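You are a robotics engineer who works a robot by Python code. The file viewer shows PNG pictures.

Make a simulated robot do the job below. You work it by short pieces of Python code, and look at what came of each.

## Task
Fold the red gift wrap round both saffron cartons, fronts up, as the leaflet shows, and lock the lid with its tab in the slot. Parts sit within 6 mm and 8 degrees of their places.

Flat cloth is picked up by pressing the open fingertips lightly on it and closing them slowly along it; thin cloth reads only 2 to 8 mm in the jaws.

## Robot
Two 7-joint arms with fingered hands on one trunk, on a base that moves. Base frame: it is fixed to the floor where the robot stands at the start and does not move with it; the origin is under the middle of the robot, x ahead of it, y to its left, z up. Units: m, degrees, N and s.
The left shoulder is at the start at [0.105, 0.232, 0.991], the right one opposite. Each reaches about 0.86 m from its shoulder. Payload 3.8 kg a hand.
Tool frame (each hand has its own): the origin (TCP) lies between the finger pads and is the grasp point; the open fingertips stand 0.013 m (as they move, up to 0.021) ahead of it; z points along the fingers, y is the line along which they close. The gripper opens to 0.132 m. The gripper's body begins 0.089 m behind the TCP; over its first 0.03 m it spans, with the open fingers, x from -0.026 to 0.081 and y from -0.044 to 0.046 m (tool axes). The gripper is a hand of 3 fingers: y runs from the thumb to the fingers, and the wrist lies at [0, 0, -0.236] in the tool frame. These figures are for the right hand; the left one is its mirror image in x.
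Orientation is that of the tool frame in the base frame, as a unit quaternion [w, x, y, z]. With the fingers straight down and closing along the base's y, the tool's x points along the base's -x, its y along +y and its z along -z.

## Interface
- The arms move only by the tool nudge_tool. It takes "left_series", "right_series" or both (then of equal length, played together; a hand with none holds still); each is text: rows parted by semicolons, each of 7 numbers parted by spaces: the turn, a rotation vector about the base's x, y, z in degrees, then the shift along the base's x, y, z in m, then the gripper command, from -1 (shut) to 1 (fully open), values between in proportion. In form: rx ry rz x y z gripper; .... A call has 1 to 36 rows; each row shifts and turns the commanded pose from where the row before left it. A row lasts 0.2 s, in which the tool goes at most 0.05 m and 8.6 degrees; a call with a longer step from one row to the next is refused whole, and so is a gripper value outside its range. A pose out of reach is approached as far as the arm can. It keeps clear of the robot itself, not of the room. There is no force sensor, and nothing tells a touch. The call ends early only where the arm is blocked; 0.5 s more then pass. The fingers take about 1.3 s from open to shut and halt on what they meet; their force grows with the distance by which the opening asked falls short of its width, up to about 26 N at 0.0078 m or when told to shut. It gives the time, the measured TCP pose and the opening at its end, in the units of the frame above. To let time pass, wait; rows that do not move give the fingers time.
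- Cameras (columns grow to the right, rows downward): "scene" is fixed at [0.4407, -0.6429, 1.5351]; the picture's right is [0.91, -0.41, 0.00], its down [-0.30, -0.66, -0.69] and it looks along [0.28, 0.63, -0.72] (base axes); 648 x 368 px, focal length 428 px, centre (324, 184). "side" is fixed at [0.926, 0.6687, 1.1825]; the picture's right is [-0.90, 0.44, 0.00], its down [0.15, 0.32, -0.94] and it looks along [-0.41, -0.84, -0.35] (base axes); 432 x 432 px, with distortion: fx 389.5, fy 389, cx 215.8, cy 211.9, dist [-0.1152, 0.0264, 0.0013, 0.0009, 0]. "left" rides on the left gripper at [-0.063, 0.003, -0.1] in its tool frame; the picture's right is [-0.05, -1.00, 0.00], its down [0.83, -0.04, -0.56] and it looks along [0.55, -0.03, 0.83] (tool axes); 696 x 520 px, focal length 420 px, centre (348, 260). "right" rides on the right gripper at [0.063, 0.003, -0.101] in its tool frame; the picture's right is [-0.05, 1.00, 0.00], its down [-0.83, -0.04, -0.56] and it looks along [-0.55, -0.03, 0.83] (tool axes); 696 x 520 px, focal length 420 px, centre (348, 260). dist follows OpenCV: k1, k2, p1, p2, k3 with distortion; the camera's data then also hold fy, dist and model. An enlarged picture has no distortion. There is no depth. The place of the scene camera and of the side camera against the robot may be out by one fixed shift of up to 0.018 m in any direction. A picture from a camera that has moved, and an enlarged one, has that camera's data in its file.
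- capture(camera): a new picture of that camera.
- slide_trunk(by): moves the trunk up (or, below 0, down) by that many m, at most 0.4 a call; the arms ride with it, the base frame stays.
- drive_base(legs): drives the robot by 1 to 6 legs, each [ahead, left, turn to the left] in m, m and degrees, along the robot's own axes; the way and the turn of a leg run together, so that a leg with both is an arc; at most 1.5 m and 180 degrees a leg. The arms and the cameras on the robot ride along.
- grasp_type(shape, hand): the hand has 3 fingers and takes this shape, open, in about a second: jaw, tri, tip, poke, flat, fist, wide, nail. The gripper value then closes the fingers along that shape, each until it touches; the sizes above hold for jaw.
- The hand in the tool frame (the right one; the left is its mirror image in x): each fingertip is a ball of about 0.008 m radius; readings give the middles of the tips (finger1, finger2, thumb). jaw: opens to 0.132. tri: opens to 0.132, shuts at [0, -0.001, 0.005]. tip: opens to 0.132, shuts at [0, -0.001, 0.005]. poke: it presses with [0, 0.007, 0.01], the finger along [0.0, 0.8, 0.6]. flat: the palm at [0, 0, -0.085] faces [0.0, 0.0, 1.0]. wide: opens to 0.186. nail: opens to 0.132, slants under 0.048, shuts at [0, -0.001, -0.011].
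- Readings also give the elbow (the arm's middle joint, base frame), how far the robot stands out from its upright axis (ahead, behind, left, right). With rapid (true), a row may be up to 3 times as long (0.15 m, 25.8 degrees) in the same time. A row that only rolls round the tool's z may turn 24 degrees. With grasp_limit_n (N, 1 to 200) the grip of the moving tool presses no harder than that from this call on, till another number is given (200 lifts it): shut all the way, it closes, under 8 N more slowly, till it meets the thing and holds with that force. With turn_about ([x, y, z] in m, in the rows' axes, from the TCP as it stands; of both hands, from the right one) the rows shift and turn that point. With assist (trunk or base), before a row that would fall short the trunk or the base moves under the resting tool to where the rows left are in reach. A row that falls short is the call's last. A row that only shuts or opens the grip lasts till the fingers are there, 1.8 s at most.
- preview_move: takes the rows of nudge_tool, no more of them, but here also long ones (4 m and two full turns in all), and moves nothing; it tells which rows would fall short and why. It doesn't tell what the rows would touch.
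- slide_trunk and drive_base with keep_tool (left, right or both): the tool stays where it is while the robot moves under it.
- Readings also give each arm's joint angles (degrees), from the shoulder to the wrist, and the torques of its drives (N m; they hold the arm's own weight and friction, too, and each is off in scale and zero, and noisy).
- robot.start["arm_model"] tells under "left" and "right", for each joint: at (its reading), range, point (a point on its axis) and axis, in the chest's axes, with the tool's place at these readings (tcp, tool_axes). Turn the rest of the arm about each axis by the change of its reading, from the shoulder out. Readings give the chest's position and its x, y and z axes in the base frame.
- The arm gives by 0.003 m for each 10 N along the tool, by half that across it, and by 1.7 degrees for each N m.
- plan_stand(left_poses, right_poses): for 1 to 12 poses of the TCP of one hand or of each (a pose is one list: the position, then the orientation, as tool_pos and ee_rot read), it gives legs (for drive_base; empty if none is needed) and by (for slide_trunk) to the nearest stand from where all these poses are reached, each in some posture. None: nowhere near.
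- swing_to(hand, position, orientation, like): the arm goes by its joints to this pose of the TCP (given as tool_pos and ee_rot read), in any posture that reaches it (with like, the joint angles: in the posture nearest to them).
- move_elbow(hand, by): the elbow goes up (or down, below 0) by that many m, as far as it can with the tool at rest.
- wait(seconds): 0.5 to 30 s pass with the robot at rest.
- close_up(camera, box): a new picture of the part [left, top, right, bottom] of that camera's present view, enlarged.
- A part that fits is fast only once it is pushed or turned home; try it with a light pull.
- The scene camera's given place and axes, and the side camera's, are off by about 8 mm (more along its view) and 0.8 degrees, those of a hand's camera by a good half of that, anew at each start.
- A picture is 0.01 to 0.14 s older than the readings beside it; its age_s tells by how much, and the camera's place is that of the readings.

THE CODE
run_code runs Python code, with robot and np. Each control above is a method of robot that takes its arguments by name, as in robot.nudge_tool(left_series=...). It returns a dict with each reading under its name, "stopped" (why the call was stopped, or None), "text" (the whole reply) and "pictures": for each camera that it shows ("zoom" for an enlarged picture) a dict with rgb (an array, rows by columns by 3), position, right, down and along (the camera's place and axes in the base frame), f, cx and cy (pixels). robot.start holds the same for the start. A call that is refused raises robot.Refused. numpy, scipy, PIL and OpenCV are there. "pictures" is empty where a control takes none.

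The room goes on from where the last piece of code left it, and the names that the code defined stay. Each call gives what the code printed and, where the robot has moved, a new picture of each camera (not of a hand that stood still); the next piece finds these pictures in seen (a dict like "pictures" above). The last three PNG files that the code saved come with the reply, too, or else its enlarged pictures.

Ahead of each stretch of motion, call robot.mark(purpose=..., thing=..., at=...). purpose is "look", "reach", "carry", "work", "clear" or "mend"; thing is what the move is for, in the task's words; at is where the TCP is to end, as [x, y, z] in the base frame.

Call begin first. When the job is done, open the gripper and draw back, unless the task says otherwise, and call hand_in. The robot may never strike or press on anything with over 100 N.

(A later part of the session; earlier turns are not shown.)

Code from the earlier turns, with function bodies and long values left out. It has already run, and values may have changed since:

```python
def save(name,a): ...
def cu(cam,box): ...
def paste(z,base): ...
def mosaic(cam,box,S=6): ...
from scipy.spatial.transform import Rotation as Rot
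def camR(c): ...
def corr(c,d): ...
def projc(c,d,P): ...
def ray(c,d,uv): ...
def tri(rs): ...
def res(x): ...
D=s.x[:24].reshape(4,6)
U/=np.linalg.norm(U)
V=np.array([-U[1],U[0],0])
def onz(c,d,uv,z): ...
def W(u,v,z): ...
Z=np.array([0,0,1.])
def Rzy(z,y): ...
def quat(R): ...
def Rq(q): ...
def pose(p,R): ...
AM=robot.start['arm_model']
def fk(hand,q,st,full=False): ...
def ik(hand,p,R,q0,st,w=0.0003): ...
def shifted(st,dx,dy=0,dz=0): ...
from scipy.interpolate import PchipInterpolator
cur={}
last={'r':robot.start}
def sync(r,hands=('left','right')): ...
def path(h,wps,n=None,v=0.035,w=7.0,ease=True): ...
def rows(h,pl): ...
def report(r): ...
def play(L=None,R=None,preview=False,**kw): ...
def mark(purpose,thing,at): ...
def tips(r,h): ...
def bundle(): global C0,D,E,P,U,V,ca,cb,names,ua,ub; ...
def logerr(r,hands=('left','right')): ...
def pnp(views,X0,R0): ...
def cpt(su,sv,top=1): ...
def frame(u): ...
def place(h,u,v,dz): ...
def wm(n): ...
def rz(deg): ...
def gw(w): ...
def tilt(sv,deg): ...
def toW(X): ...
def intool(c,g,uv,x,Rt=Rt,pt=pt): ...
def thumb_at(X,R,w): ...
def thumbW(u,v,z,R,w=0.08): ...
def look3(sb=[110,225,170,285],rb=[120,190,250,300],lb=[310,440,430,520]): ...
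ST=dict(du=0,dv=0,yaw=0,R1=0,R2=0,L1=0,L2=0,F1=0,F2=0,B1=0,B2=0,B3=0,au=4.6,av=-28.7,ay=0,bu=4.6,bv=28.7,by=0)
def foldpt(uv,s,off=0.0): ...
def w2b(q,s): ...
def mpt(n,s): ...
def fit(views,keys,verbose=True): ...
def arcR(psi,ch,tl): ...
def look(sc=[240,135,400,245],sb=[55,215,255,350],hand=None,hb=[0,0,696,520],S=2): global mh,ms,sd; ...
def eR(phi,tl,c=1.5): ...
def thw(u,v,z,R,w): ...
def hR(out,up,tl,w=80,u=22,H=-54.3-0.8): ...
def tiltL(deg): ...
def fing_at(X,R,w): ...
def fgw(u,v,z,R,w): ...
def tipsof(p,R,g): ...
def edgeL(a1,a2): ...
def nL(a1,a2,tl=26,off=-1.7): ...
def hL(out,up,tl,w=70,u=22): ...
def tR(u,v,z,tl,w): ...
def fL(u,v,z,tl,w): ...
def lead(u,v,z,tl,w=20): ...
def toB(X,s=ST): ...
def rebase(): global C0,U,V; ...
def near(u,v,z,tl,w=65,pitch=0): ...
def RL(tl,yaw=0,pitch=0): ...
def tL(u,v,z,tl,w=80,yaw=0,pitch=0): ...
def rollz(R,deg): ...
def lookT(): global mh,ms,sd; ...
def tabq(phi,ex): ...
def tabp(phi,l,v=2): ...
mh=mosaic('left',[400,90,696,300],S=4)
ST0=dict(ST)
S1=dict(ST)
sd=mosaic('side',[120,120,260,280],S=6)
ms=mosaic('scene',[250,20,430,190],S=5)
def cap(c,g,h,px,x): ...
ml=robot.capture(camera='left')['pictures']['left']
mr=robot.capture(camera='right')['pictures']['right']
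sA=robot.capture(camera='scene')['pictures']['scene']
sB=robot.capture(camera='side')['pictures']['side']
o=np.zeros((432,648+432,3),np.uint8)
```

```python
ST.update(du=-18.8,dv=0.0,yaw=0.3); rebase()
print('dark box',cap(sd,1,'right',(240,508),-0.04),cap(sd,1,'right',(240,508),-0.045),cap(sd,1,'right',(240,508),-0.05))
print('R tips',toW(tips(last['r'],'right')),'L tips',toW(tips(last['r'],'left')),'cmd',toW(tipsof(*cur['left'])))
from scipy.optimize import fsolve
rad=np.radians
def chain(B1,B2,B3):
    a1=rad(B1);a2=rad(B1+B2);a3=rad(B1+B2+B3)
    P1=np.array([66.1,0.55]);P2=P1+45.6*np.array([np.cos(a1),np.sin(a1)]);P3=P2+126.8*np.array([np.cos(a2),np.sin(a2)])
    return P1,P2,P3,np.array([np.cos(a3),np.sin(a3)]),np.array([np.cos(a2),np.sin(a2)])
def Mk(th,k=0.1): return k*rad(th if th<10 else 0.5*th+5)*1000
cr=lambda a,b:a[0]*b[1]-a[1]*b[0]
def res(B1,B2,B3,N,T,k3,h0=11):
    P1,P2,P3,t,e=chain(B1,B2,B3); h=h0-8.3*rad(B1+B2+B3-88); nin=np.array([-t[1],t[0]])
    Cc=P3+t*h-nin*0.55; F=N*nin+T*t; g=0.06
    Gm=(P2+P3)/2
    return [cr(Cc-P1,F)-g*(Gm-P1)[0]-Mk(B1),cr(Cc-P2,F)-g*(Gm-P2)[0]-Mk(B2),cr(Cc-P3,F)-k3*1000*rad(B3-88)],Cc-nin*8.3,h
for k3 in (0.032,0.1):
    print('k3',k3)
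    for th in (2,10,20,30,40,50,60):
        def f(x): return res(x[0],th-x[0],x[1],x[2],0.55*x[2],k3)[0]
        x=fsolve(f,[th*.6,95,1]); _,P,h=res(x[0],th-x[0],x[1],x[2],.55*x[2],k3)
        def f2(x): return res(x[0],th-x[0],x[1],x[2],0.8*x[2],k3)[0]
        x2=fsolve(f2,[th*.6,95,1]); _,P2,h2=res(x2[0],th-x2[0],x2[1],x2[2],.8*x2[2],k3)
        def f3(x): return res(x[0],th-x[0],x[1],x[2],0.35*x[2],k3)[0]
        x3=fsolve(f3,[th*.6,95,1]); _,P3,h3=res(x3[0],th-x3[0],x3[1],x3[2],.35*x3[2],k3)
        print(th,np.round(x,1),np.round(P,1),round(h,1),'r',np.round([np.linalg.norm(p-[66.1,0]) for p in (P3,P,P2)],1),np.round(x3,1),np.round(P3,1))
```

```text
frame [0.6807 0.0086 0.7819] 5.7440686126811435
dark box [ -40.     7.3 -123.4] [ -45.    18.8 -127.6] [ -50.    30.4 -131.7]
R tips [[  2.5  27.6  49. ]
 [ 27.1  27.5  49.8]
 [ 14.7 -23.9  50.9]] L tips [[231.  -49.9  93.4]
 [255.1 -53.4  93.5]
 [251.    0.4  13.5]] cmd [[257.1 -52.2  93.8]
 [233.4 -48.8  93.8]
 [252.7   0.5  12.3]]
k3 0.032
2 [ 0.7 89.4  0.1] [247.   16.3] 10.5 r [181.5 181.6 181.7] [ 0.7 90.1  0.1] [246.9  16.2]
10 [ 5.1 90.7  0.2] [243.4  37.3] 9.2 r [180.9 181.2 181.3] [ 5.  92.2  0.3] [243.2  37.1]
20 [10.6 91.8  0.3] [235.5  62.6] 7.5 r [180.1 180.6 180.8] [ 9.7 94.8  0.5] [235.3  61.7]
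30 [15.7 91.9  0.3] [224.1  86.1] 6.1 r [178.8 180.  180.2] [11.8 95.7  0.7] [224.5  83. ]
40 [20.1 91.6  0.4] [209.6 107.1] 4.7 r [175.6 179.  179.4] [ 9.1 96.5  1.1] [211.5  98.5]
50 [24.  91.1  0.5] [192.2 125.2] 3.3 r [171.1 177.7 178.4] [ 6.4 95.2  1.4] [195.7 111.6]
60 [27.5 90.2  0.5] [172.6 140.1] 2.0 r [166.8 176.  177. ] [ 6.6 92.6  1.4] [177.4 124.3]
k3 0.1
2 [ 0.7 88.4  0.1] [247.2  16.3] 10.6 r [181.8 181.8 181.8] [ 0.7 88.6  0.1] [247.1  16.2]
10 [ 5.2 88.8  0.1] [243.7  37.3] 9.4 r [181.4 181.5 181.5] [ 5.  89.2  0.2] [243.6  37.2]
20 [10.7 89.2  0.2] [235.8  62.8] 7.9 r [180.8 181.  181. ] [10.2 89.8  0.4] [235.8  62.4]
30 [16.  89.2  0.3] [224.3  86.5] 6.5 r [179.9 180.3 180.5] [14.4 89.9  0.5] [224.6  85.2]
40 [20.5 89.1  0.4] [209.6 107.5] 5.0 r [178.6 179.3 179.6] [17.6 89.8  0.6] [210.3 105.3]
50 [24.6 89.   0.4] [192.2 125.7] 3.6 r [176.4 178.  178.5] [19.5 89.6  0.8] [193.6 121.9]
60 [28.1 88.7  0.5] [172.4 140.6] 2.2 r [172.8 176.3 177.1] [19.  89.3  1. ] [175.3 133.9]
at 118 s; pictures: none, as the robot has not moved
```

```python
def handcaps(p,R,g,h):
    """capsules (a,b,r) in work-frame mm"""
    w=(g+1)*66; sx=1 if h=='right' else -1; out=[]
    def digit(x,sg,nm):
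        yb=w/2+8.5
        k1=np.interp(w,[0,36,80,132],[14,9.5,4,-2]) ; k1z=np.interp(w,[0,36,80,132],[-13,-16.5,-19,-19])
        k2=np.interp(w,[0,36,80,132],[39,27.5,12,-7]); k2z=np.interp(w,[0,36,80,132],[-40,-44,-47.5,-47])
        P=[np.array([x,sg*yb,4.5]),np.array([x,sg*(yb+k1),k1z]),np.array([x,sg*(yb+k2),k2z]),np.array([x,sg*32,-88])]
        return [(nm+'0',P[0],P[0],8.3),(nm+'d',P[0],P[1],8.3),(nm+'k1',P[1],P[1],11.5),(nm+'m',P[1],P[2],10),(nm+'k2',P[2],P[2],13),(nm+'p',P[2],P[3],11)]
    out+=digit(0,-1,'t')+digit(12*sx,1,'fn')+digit(-12*sx,1,'ff')
    A=np.array
    out+=[('palm',A([0,-18,-112]),A([0,20,-112]),28),('hand',A([0,0,-130]),A([0,0,-180]),37),('wrist',A([0,0,-205]),A([0,0,-236]),48),('cam',A([68*sx,3,-110]),A([68*sx,3,-110]),21),('brk',A([20*sx,3,-112]),A([60*sx,3,-112]),8),('dark',A([-40*sx,5,-112]),A([-40*sx,5,-135]),15)]
    f=lambda q: toW(p+R@q/1000)[0]
    return [(n,f(a),f(b),r) for n,a,b,r in out]
def segpts(a,b,n=7): return a+(b-a)*np.linspace(0,1,n)[:,None]
def panel(P,Q,hw0,hw1=None,n=26):
    hw1=hw0 if hw1 is None else hw1
    return np.array([[P[0]+(Q[0]-P[0])*s,(hw0+(hw1-hw0)*s)*t,P[1]+(Q[1]-P[1])*s] for s in np.linspace(0,1,n) for t in np.linspace(-1,1,25)])
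def lidpts(B1,B2,B3=88):
    P1,P2,P3,t,e=chain(B1,B2,B3); return np.r_[panel(P1,P2,60,n=10),panel(P2,P3,60,n=40),panel(P3,P3+22*t,19,15,n=6)]
def frontpts(F1,F2):
    P1=np.array([-66.1,.55]);P2=P1+43.2*np.array([-np.cos(rad(F1)),np.sin(rad(F1))]);P3=P2+39.5*np.array([-np.cos(rad(F1+F2)),np.sin(rad(F1+F2))])
    return np.r_[panel(P1,P2,60,n=14),panel(P2,P3,56,17,n=14)]
from scipy.spatial.distance import cdist
def clr(caps,pts,k=3,skip=()):
    d=sorted([(round(float(cdist(segpts(a,b),pts).min()-r-0.55),1),n) for n,a,b,r in caps if n not in skip]); return d[:k]
def clr2(c1,c2):
    return sorted([(round(float(cdist(segpts(a,b),segpts(a2,b2)).min()-r-r2),1),n,n2) for n,a,b,r in c1 for n2,a2,b2,r2 in c2])[:2]
def lowz(caps): return sorted([(round(float(min(a[2],b[2])-r),1),n) for n,a,b,r in caps])[:2]
LO=np.array([1.7,-1.0])
def LT(u,v,z,tl=58,w=80,yaw=-8,pitch=0): return tL(u+LO[0],v,z+LO[1],tl,w,yaw,pitch)
A_=[LT(66.1+r*np.cos(rad(f)),0.5,r*np.sin(rad(f))) for f,r in [(4.6,180),(12,179.2),(21,178.2),(29,177),(37,175.3),(45,173),(52,170.5),(57,168.3)]]
PA=path('left',A_[:1],n=3)
sv=cur['left']; cur['left']=list(PA[-1]); PA+=path('left',A_[1:],v=0.016); cur['left']=sv
print(len(PA)); play(PA,preview=True)
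print(clr2(handcaps(*PA[-1],'left'),handcaps(*cur['right'],'right')), clr(handcaps(*PA[-1],'left'),lidpts(22,45)))
```

```text
16
every row is in reach
left fingertips at the last pose, as now bent (base frame): [[0.824, -0.027, 1.002], [0.848, -0.027, 1.003], [0.838, 0.025, 0.922]]
[(49.2, 'cam', 'wrist'), (61.0, 'cam', 'hand')] [(-2.6, 't0'), (-2.6, 'td'), (3.9, 'tk1')]
at 118 s; pictures: scene, side
```

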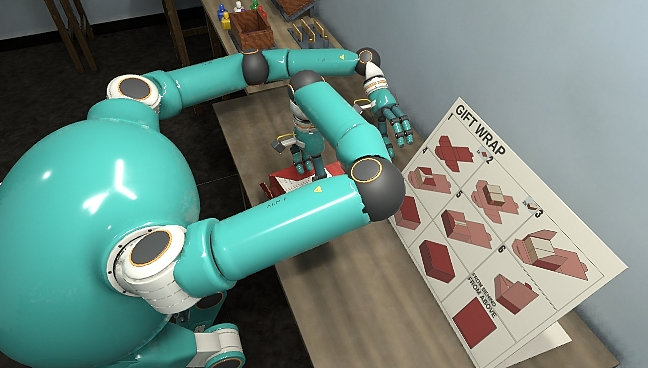

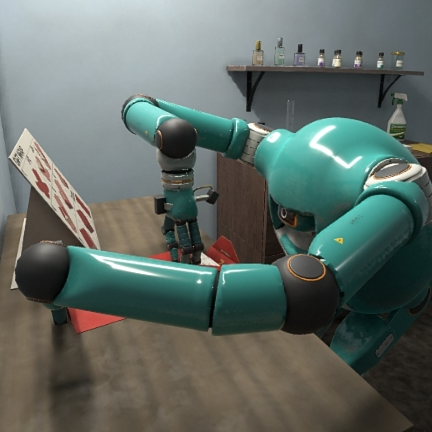

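```python
mark('work','lid of the gift wrap',PA[-1][0])
r=play(PA[:8])
print(toW(tips(r,'left')))
look(sc=[330,100,440,200],sb=[10,240,150,350],hand='left',S=2)
```

```text
left [0.9091 0.0103 0.8959] err mm [-0.6  0.1  1.7] deg [-0.1 -0.1 -0.6] w 0.0801 q [108.7, 52.7, -54.4, 67.3, -51.3, 68.7, 119.8]
right [0.6954 0.0127 0.8351] err mm [-0.8  0.7  7. ] deg [-0.4 -0.3  0.3] w 0.0365 q [136.9, 45.3, -82.0, 108.3, 106.3, -84.8, -4.0]
[[210.7 -49.1 151.9]
 [234.9 -52.7 152. ]
 [230.8   1.1  72. ]]
at 120 s; pictures: scene, left, side, a.png, b.png, c.png
```

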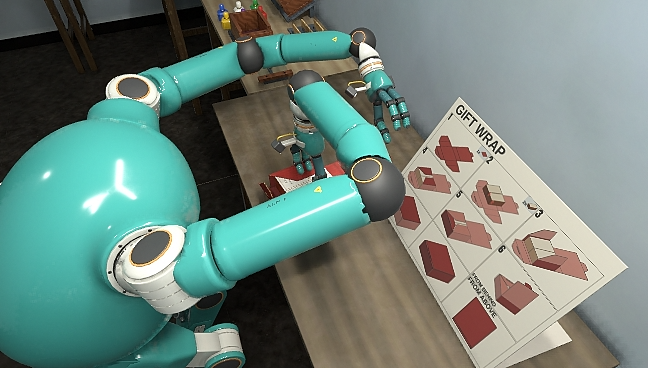

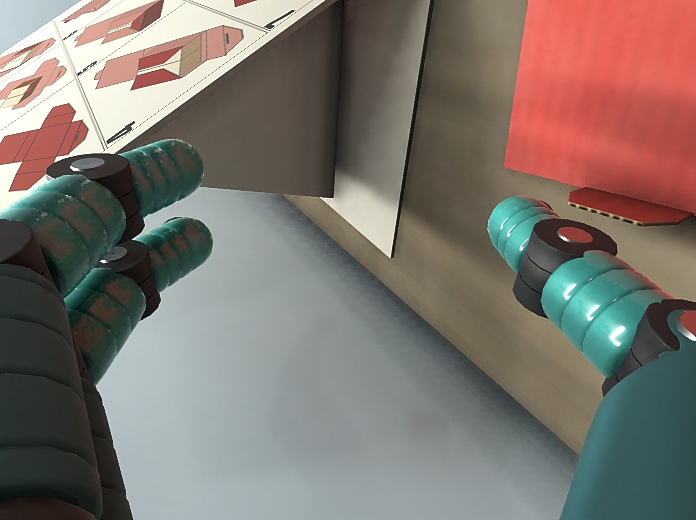

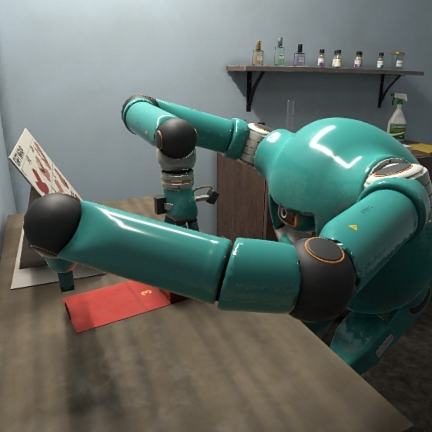

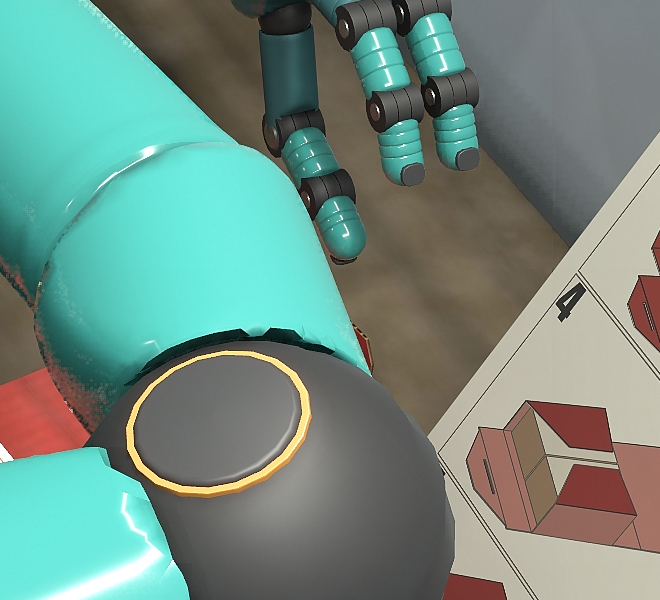

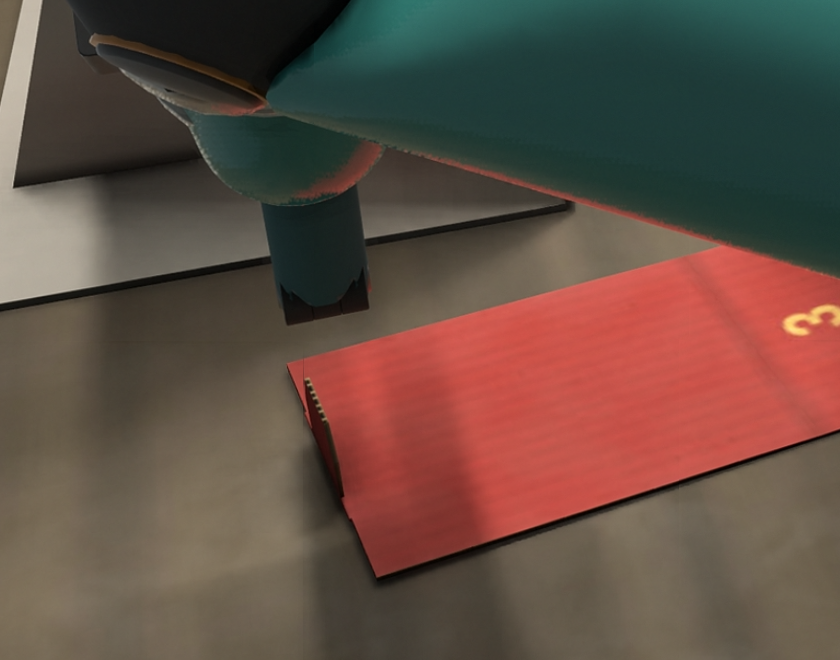

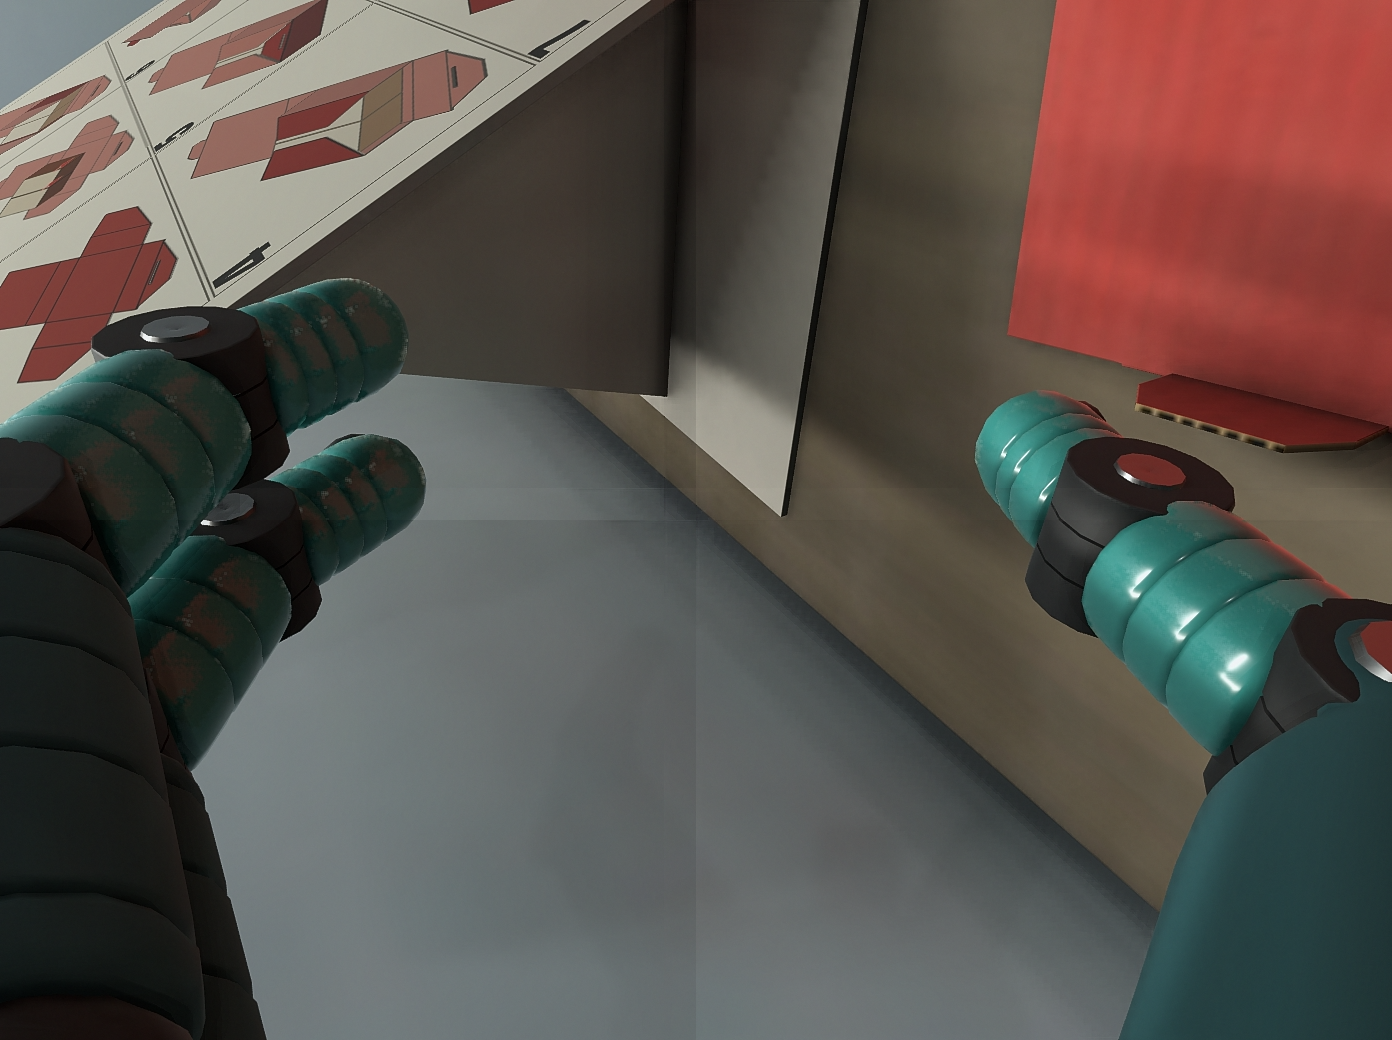

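```python
LO=np.array([0.9,-1.2])
P=path('left',[LT(249,0.5,42),LT(253,0.5,18),LT(250.5,0.5,10.8),LT(244,0.5,10.5)],v=0.014)
mark('mend','lid of the gift wrap',P[-1][0])
r=play(P)
print(toW(tips(r,'left')))
mh=mosaic('left',[400,90,696,300],S=4); save('c.png',mh['rgb'])
```

```text
left [0.9217 0.0109 0.8347] err mm [-1.7 -0.7  0.8] deg [-0.1 -0.2  0. ] w 0.0801 q [104.1, 49.4, -55.2, 62.9, -52.1, 66.7, 113.3]
right [0.6954 0.0127 0.8351] err mm [-0.8  0.7  7. ] deg [-0.4 -0.3  0.3] w 0.0365 q [136.9, 45.3, -82.0, 108.3, 106.3, -84.8, -4.0]
[[223.6 -50.   90.7]
 [247.7 -53.3  90.8]
 [243.2   0.5  10.8]]
at 122 s; pictures: scene, left, side, c.png
```

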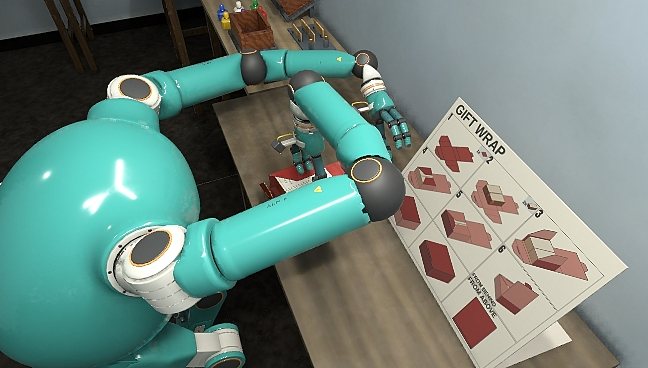

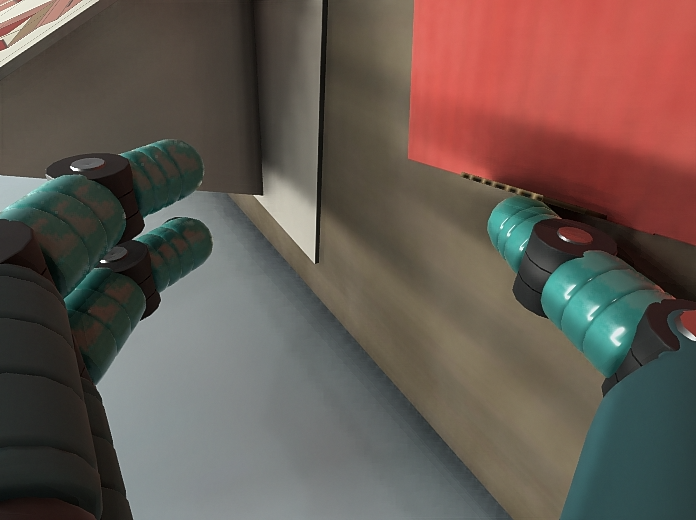

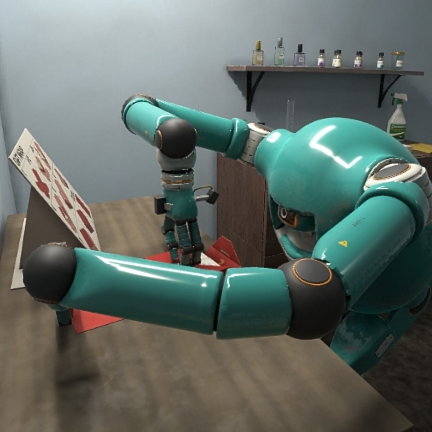

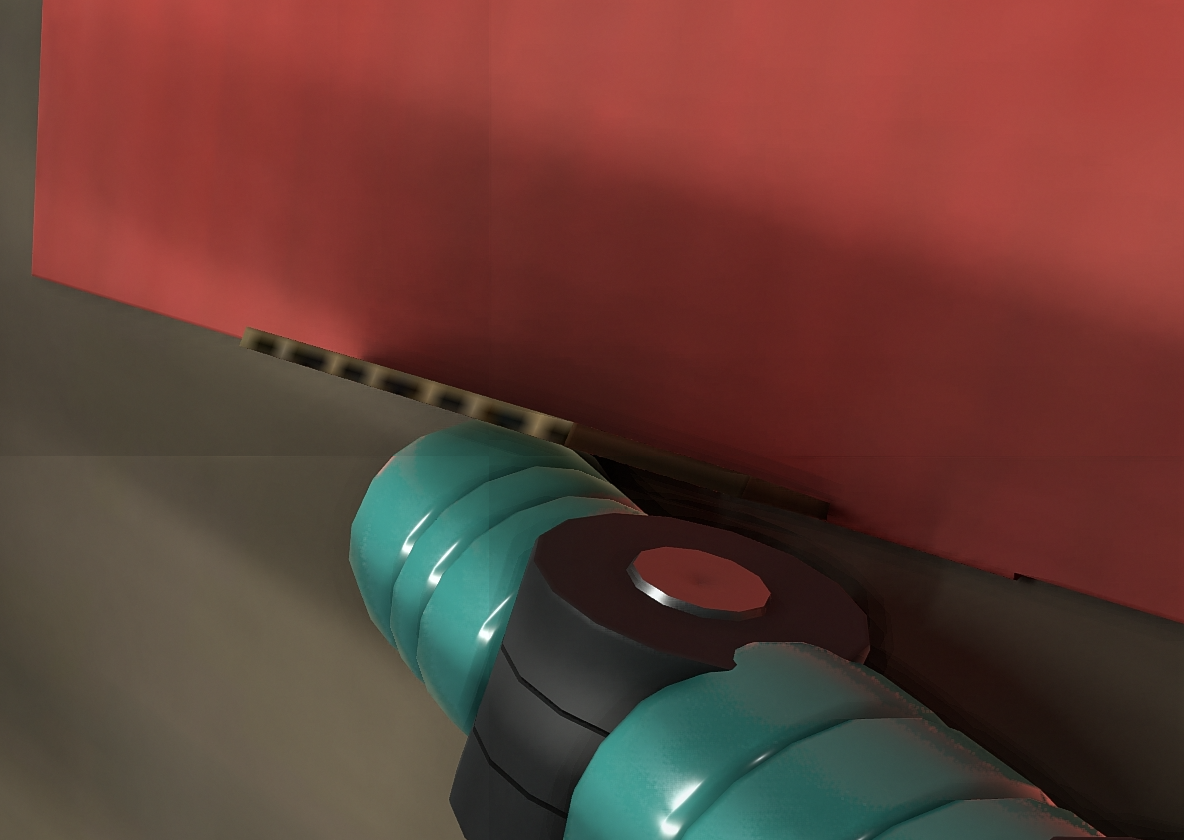

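```python
fit([(mh,3,dict(tR=(246,328),tL=(574,423),t0L=(829,503),lidR=(32,274)))],['du','dv','B3'])
ST.update(du=0,dv=0)
rf=PchipInterpolator([3.4,12,21,29,37,45,52,57],[178.2,177.6,176.6,175.2,173.3,171,168.5,166.3])
def arcA(f): r_=float(rf(f)); return LT(66.1+r_*np.cos(rad(f)),0.5,r_*np.sin(rad(f)))
P=[arcA(f) for f in [3.9,4.8,6,7.5,9.3,11,12.3,13]]
mark('work','lid of the gift wrap',arcA(57)[0])
r=play(P)
print(toW(tips(r,'left')))
mh=mosaic('left',[400,90,696,300],S=4); save('c.png',mh['rgb'])
```

```text
{'du': -0.2, 'dv': 1.6, 'B3': 109.9} rms 0.63
{'t0L': [1, 4], 'lidR': [4, -4]}
left [0.9179 0.0112 0.8633] err mm [-0.6  0.1 -0. ] deg [-0.1 -0.6 -0. ] w 0.08 q [106.3, 51.1, -54.9, 65.2, -51.8, 67.4, 116.3]
right [0.6953 0.0127 0.8351] err mm [-0.9  0.7  7. ] deg [-0.4 -0.2  0.3] w 0.0365 q [136.9, 45.3, -82.0, 108.3, 106.3, -84.8, -4.0]
[[219.5 -49.2 119.2]
 [243.7 -52.6 119.5]
 [239.8   1.1  39.4]]
at 124 s; pictures: scene, left, side, c.png
```

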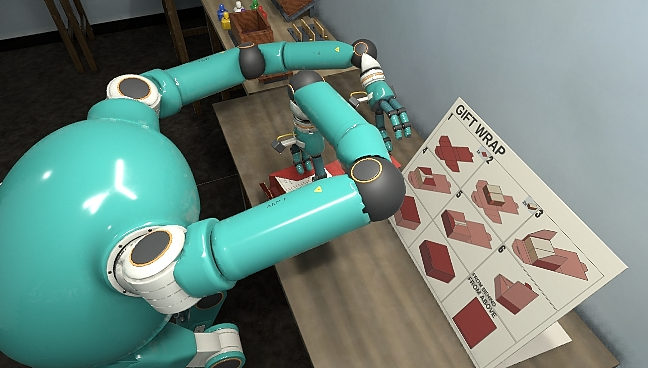

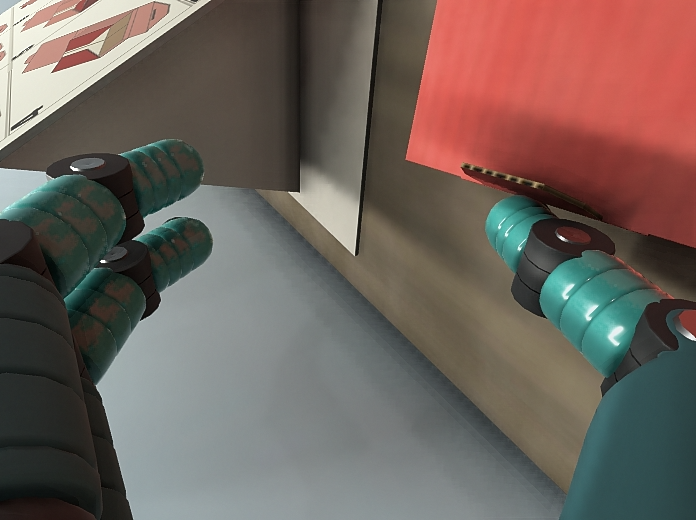

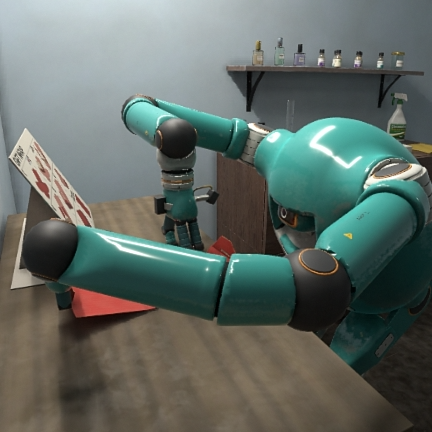

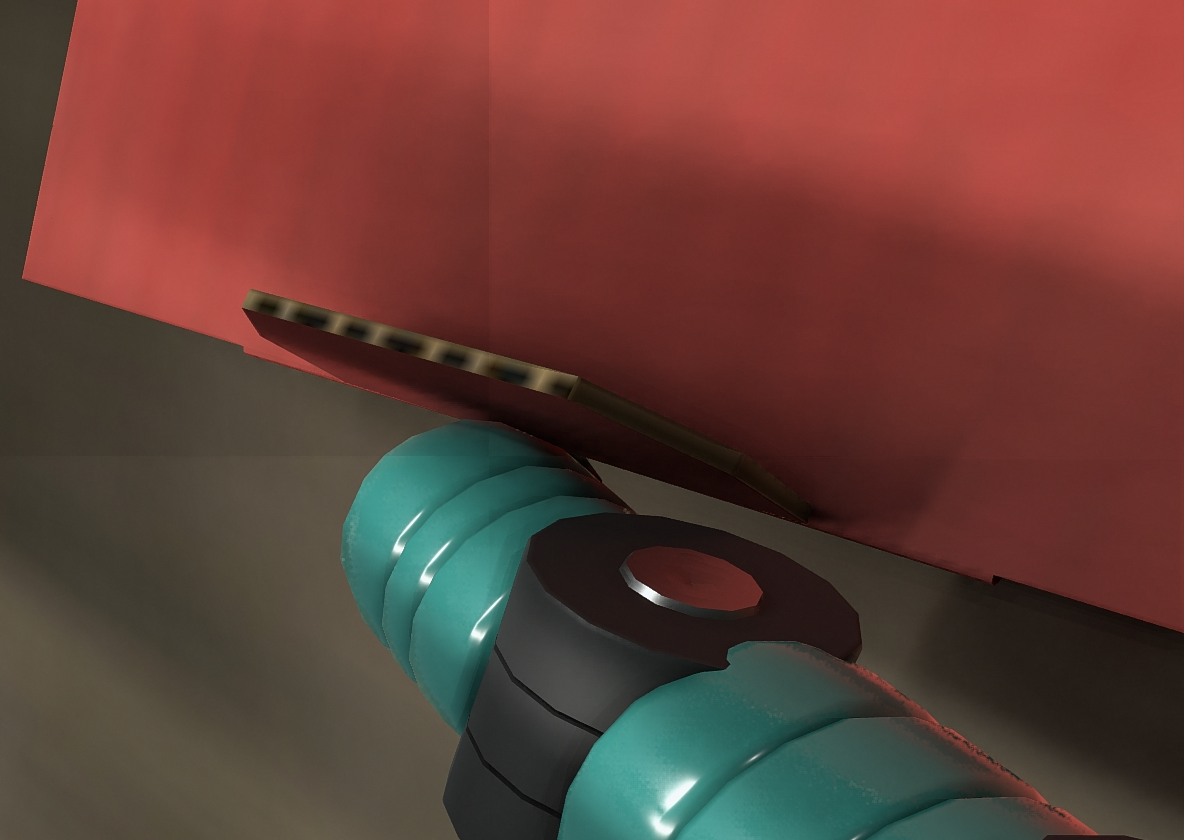

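```python
mr=mosaic('right',[200,300,560,520],S=3); save('b.png',mr['rgb'])
ST.update(B1=6,B2=5)
fit([(mh,3,dict(tR=(250,289),tL=(580,377),t0L=(812,510),lidR=(22,277),t1L=(748,455)))],['dv','B1','B2','B3'])
print(toW(mpt('t0L',ST)))
sd=mosaic('side',[40,270,190,350]); save('a.png',sd['rgb'])
```

```text
{'dv': 1.0, 'B1': 2.5, 'B2': 10.8, 'B3': 105.8} rms 0.49
{'t0L': [2, 4], 'lidR': [4, -1]}
[[235.   20.   32.1]]
at 124 s; pictures: b.png, a.png
```

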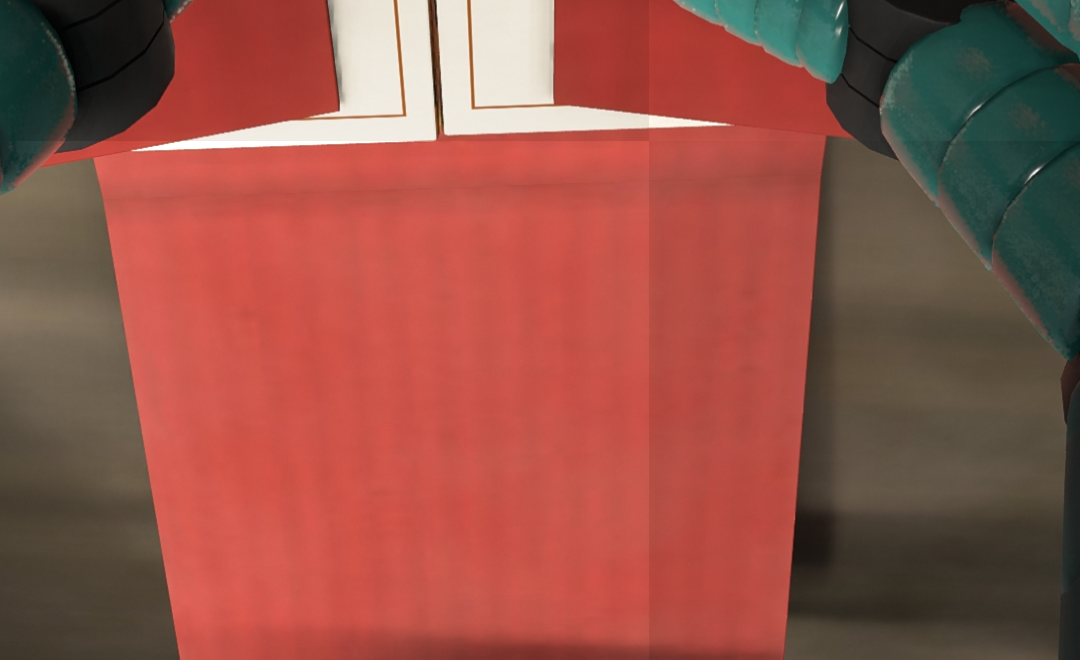

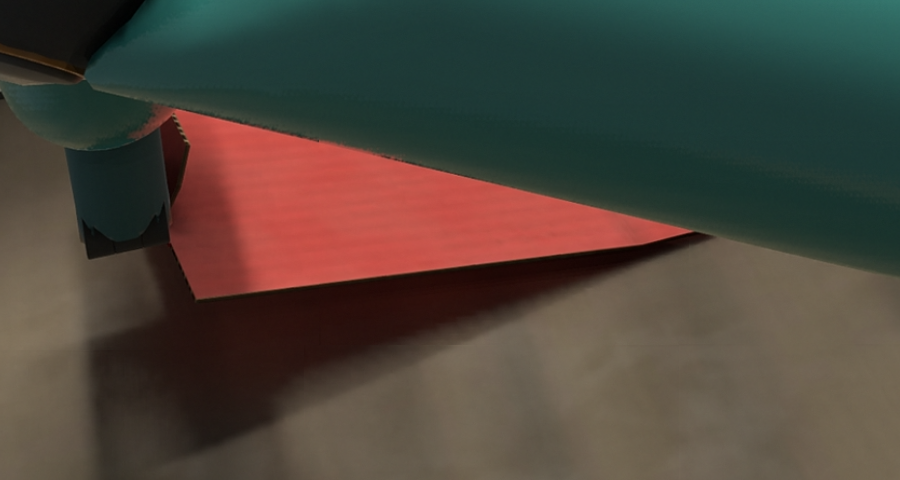

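```python
def pol(f,r_,v=0.5,**k): return LT(66.1+r_*np.cos(rad(f)),v,r_*np.sin(rad(f)),**k)
P=path('left',[arcA(f) for f in [21,29,37,45,52,57]],v=0.016)
mark('work','lid of the gift wrap',P[-1][0])
r=play(P)
print(toW(tips(r,'left')))
mh=mosaic('left',[300,0,696,300],S=3); save('c.png',mh['rgb'])
mr=mosaic('right',[100,260,660,520],S=2); save('b.png',mr['rgb'])
sd=mosaic('side',[60,220,210,340]); save('a.png',sd['rgb'])
```

```text
left [0.8357 0.0021 0.9633] err mm [-0.8 -0.7  0.5] deg [ 0.1 -0.2  0. ] w 0.0806 q [111.6, 62.8, -53.2, 89.0, -51.2, 62.7, 136.0]
right [0.6954 0.0128 0.8351] err mm [-0.8  0.8  7. ] deg [-0.4 -0.3  0.3] w 0.0365 q [136.9, 45.3, -82.0, 108.3, 106.3, -84.8, -4.0]
[[137.1 -50.2 219.2]
 [161.3 -53.5 219.3]
 [156.8   0.4 139.5]]
at 127 s; pictures: scene, left, side, c.png, b.png, a.png
```

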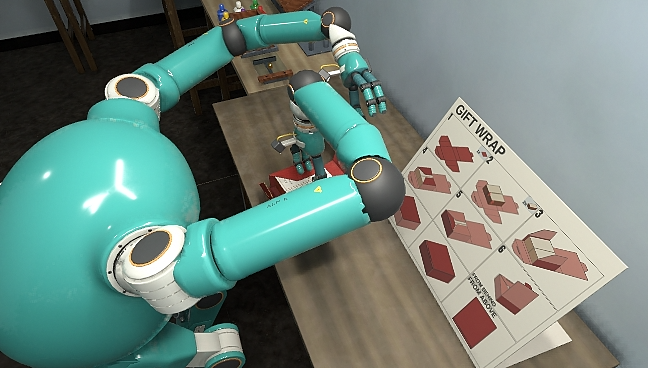

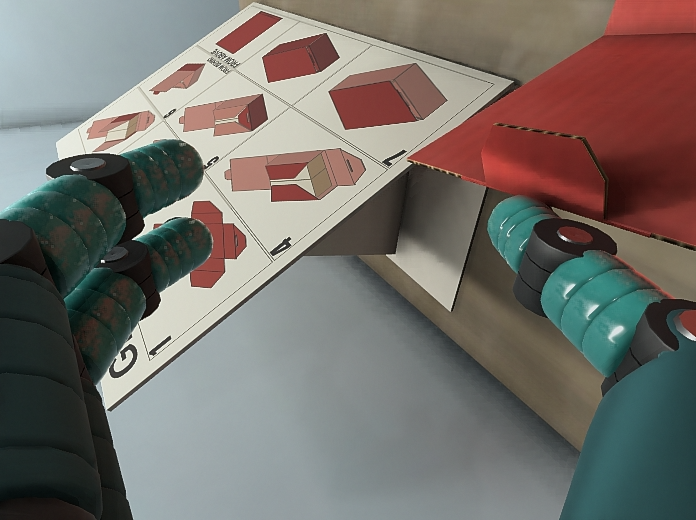

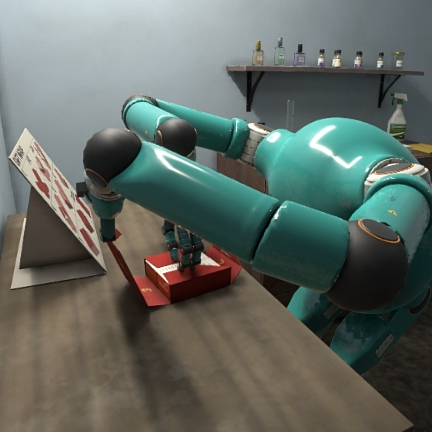

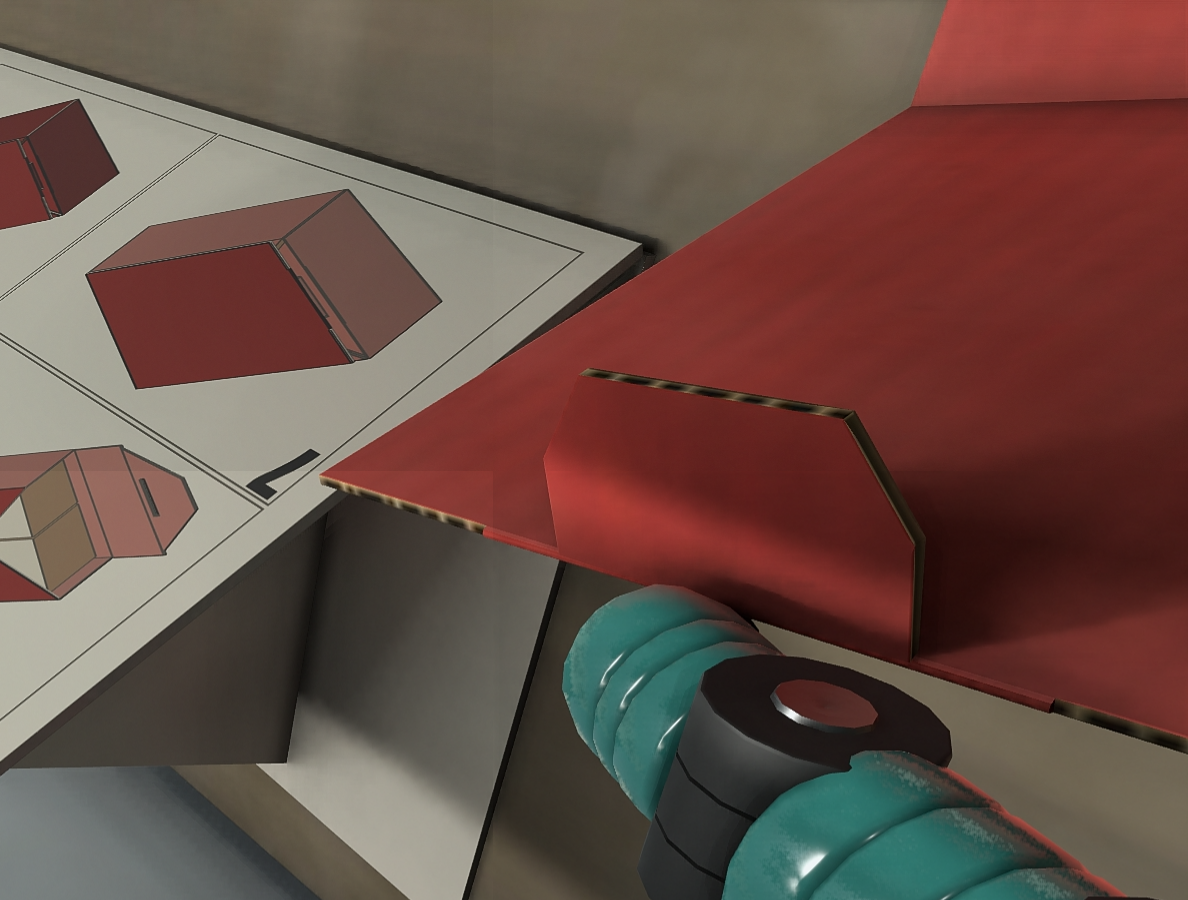

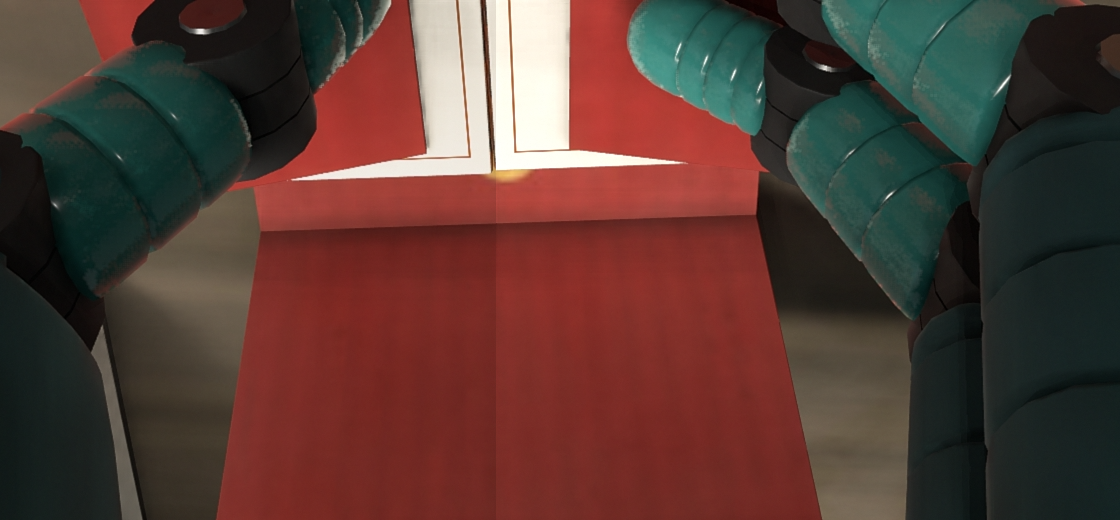

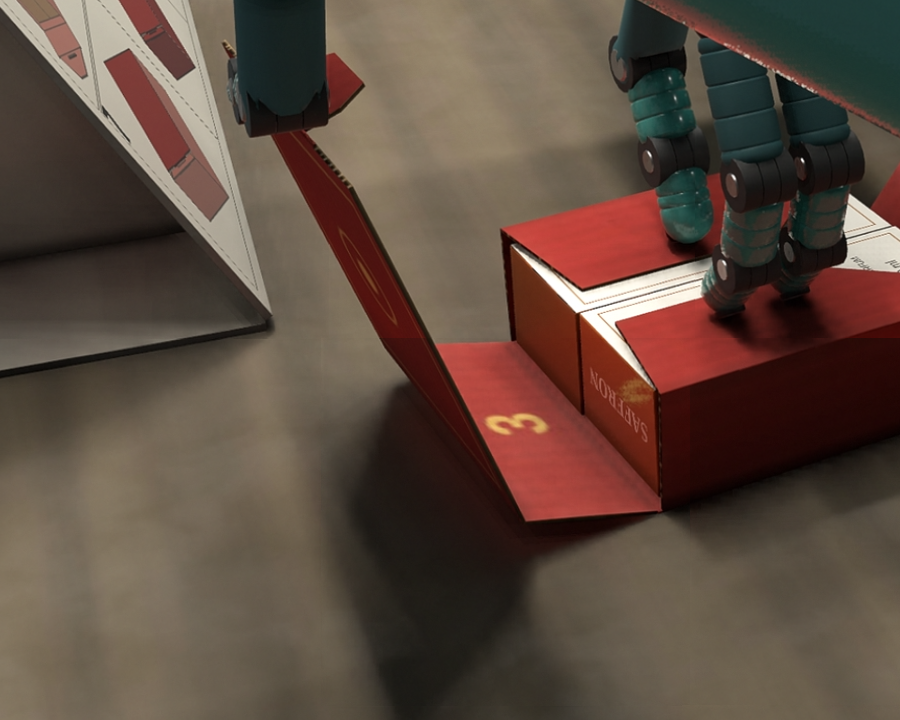

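```python
ST.update(du=0,dv=0,B1=15,B2=55,B3=88)
fit([(mh,3,dict(tR=(587,369),tL=(856,411),t0L=(921,652),lidR=(325,474),t1L=(927,537),BwR=(913,106))),
     (mr,2,dict(BwR=(261,231),BwL=(756,215))),
     (sd,1,dict(BwL=(526,520),lidL=(356,192),BL=(661,510)))],['du','dv','yaw','B1','B2','B3'])
for n,rg in zip(range(7),AM['left']['range']): print(n+1,rg,AM['right']['range'][n])
```

```text
{'du': -0.7, 'dv': 0.4, 'yaw': 0.0, 'B1': 13.3, 'B2': 57.5, 'B3': 87.8} rms 1.33
{'t0L': [-4, 1]}
{}
{'BwL': [0, 4], 'BL': [4, 0]}
1 [-66.0, 170.0] [-66.0, 170.0]
2 [-23.0, 147.0] [-23.0, 147.0]
3 [-147.0, 147.0] [-147.0, 147.0]
4 [2.0, 144.0] [2.0, 144.0]
5 [-164.0, 164.0] [-164.0, 164.0]
6 [-115.0, 115.0] [-115.0, 115.0]
7 [-172.0, 172.0] [-172.0, 172.0]
at 127 s; pictures: none, as the robot has not moved
```

```python
ST.update(du=0,dv=0,yaw=0)
def ballB(B1,B2,s):
    P1,P2,P3,t,e=chain(B1,B2,88); n=np.array([e[1],-e[0]]); return P2+s*e+8.85*n
def LB(B1,B2,s,v=30,tl=58,w=90,yaw=-8,pitch=0):
    b=ballB(B1,B2,s); return LT(b[0],v,b[1],tl,w,yaw,pitch)
def Rr(p,w,level=True,yaw=0):
    R=Rot.from_rotvec(-V*rad(p)).as_matrix()@Rzy(-Z,V)
    if level:
        d=R@np.array([12,w+17,0.5]); a=np.arctan2(-d[2],d@V); R=Rot.from_rotvec(U*a).as_matrix()@R
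    return rz(yaw)@R
def RH(u,z,p,w,v0=1.0):
    """right hand: thumb ball at u,z; thumb and near finger level and centred on v0"""
    return thw(u,v0-(w/2+8.5),z,Rr(p,w),w)
for p in (0,20,35,45,55,60):
    ps=RH(-8,49.5,p,30); c=handcaps(*ps,'right')
    lam=[l for l in range(90,10,-1) if clr(c,lidpts(min(86,(180-l)*0.6),180-l-min(86,(180-l)*0.6)),1)[0][0]>6][-1] if p>0 else None
    print(p,toW(tipsof(*ps)).tolist(),'lam',lam,'front',clr(c,frontpts(49,40),2),'low',[(round(float(min(a[2],b[2])-r),1),n) for n,a,b,r in c if n in('tk1','fnk1','fnk2','tk2')])
st=last['r']; qL=np.array(st['left_joint angles']); qR=np.array(st['right_joint angles'])
print('chest',st['chest position'],'shoulder',fk('left',qL,st,True)[2][1])
for dx in (0,-0.1,-0.15,-0.2):
    print('dx',dx)
    for nm,ps in [('loop',LT(255,30,15)),('45',LB(14,31,85)),('70',LB(31,39,75)),('90',LB(47,43,68)),('125',LB(77,48,63)),('145',LB(86,59,61)),('180',LB(90,90,60))]:
        q,e,ea=ik('left',ps[0],ps[1],qL,shifted(st,dx)); print('  ',nm,toW(tipsof(*ps))[2],np.round(q),round(e*1000,1))
    for p,u,z in ((20,-8,50),(35,-8,50),(55,-8,50),(50,-110,100),(38,-110,25)):
        ps=RH(u,z,p,30); q,e,ea=ik('right',ps[0],ps[1],qR,shifted(st,dx)); J=fk('right',q,shifted(st,dx),True)[2]
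        print('   R',p,u,np.round(q),round(e*1000,1),'wrist-chest',round(float(np.linalg.norm(J[5]-shifted(st,dx)['chest position'])),3))
```

```text
0 [[-20.0, 24.3, 49.5], [4.0, 24.3, 49.5], [-8.0, -22.2, 49.5]] lam None front [(58.4, 'fn0'), (58.4, 'fnd')] low [(58.3, 'tk1'), (84.0, 'tk2'), (59.0, 'fnk1'), (85.1, 'fnk2')]
20 [[-19.1, 24.5, 49.5], [3.4, 23.7, 57.7], [-8.0, -22.2, 49.5]] lam 55 front [(43.8, 'cam'), (57.3, 'fnk1')] low [(56.1, 'tk1'), (78.4, 'tk2'), (58.6, 'fnk1'), (84.6, 'fnk2')]
35 [[-17.5, 24.9, 49.5], [2.1, 22.8, 63.1], [-8.0, -22.2, 49.5]] lam 43 front [(27.5, 'cam'), (41.8, 'brk')] low [(53.0, 'tk1'), (70.8, 'tk2'), (56.5, 'fnk1'), (80.2, 'fnk2')]
45 [[-16.1, 25.1, 49.5], [0.8, 22.0, 66.1], [-8.0, -22.2, 49.6]] lam 40 front [(22.7, 'cam'), (32.2, 'fnp')] low [(50.3, 'tk1'), (64.4, 'tk2'), (54.5, 'fnk1'), (75.6, 'fnk2')]
55 [[-14.5, 25.4, 49.5], [-0.7, 21.2, 68.7], [-8.0, -22.2, 49.6]] lam 37 front [(17.5, 'palm'), (19.6, 'fnp')] low [(47.4, 'tk1'), (57.2, 'tk2'), (51.9, 'fnk1'), (69.9, 'fnk2')]
60 [[-13.6, 25.5, 49.5], [-1.6, 20.9, 69.7], [-8.0, -22.2, 49.6]] lam 35 front [(10.9, 'palm'), (13.6, 'fnp')] low [(45.8, 'tk1'), (53.4, 'tk2'), (50.5, 'fnk1'), (66.6, 'fnk2')]
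chest [0.3243, -0.0005, 0.9826] shoulder [0.3717 0.2342 0.9832]
dx 0
   loop [255.9  29.8  14.1] [104.  51. -54.  59. -51.  71. 110.] 0.0
   45 [177.6  29.8  64.5] [103.  63. -53.  87. -51.  62. 126.] 0.0
   70 [140.   29.8  90.5] [104.  68. -52.  96. -50.  59. 133.] 0.0
   90 [106.9  29.8 101. ] [104.  72. -52. 105. -51.  56. 138.] 0.0
   125 [ 48.3  29.8 100.7] [103.  78. -52. 118. -52.  49. 145.] 0.0
   145 [25.3 29.8 87.3] [102.  80. -53. 124. -54.  45. 147.] 0.0
   180 [ 7.  29.8 54.1] [ 99.  81. -55. 129. -58.  40. 147.] 0.0
   R 20 -8 [138.  49. -81. 131.  86. -81.  19.] 0.0 wrist-chest 0.28
   R 35 -8 [135.  46. -80. 141.  67. -90.  34.] 0.0 wrist-chest 0.222
   R 55 -8 [ 170.   24. -113.  144.   59.  -79.   75.] 5.0 wrist-chest 0.158
   R 50 -110 [ 150.   20.  -71.  144.   89. -115.   69.] 9.4 wrist-chest 0.102
   R 38 -110 [ 132.   21.  -75.  144.   78. -115.   59.] 8.5 wrist-chest 0.116
dx -0.1
   loop [255.9  29.8  14.1] [120.  32. -85.  11. -22.  77.  89.] 6.9
   45 [177.6  29.8  64.5] [112.  47. -54.  48. -51.  77. 111.] 0.0
   70 [140.   29.8  90.5] [111.  54. -54.  65. -50.  72. 120.] 0.0
   90 [106.9  29.8 101. ] [109.  59. -53.  76. -50.  68. 126.] 0.0
   125 [ 48.3  29.8 100.7] [106.  66. -53.  94. -51.  60. 133.] 0.0
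   145 [25.3 29.8 87.3] [104.  69. -53. 100. -52.  56. 135.] 0.0
   180 [ 7.  29.8 54.1] [100.  70. -54. 106. -54.  51. 135.] 0.0
   R 20 -8 [136.  51. -84. 113.  86. -77.  -0.] 0.0 wrist-chest 0.377
   R 35 -8 [133.  52. -83. 126.  65. -79.  15.] 0.0 wrist-chest 0.319
   R 55 -8 [127.  48. -87. 137.  36. -93.  32.] 0.0 wrist-chest 0.258
   R 50 -110 [ 128.   38.  -66.  144.   63. -115.   37.] 4.3 wrist-chest 0.19
   R 38 -110 [ 107.   37.  -61.  144.   51. -115.   22.] 0.7 wrist-chest 0.21
dx -0.15
   loop [255.9  29.8  14.1] [120.  31. -87.  11. -21.  66.  89.] 15.3
   45 [177.6  29.8  64.5] [124.  32. -80.  11. -28.  85.  94.] 2.6
   70 [140.   29.8  90.5] [117.  43. -55.  38. -51.  82. 109.] 0.0
   90 [106.9  29.8 101. ] [114.  50. -54.  57. -50.  75. 118.] 0.0
   125 [ 48.3  29.8 100.7] [109.  59. -53.  79. -50.  66. 127.] 0.0
   145 [25.3 29.8 87.3] [106.  62. -53.  86. -51.  62. 129.] 0.0
   180 [ 7.  29.8 54.1] [102.  64. -54.  92. -52.  58. 129.] 0.0
   R 20 -8 [135.  49. -85. 103.  87. -75.  -9.] 0.0 wrist-chest 0.426
   R 35 -8 [132.  52. -85. 117.  66. -74.   7.] 0.0 wrist-chest 0.369
   R 55 -8 [126.  50. -87. 129.  35. -85.  25.] 0.0 wrist-chest 0.308
   R 50 -110 [136.  50. -79. 143.  55. -95.  34.] 0.0 wrist-chest 0.229
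   R 38 -110 [128.  50. -83. 138.  56. -87.  28.] 0.0 wrist-chest 0.257
dx -0.2
   loop [255.9  29.8  14.1] [120.  30. -88.  11. -21.  54.  89.] 26.0
   45 [177.6  29.8  64.5] [125.  32. -87.  11. -22.  74.  93.] 10.4
   70 [140.   29.8  90.5] [127.  33. -84.  11. -25.  83.  96.] 4.8
   90 [106.9  29.8 101. ] [125.  33. -56.  14. -52.  90. 100.] 0.0
   125 [ 48.3  29.8 100.7] [113.  51. -54.  60. -50.  73. 120.] 0.0
   145 [25.3 29.8 87.3] [110.  55. -54.  70. -51.  69. 123.] 0.0
   180 [ 7.  29.8 54.1] [105.  57. -54.  77. -52.  64. 123.] 0.0
   R 20 -8 [135.  46. -86.  91.  88. -73. -19.] 0.0 wrist-chest 0.475
   R 35 -8 [132.  51. -87. 107.  67. -69.  -1.] 0.0 wrist-chest 0.418
   R 55 -8 [125.  51. -86. 120.  35. -77.  19.] 0.0 wrist-chest 0.357
   R 50 -110 [134.  54. -81. 136.  52. -88.  25.] 0.0 wrist-chest 0.277
   R 38 -110 [128.  53. -84. 130.  56. -80.  19.] 0.0 wrist-chest 0.306
at 127 s; pictures: none, as the robot has not moved
```

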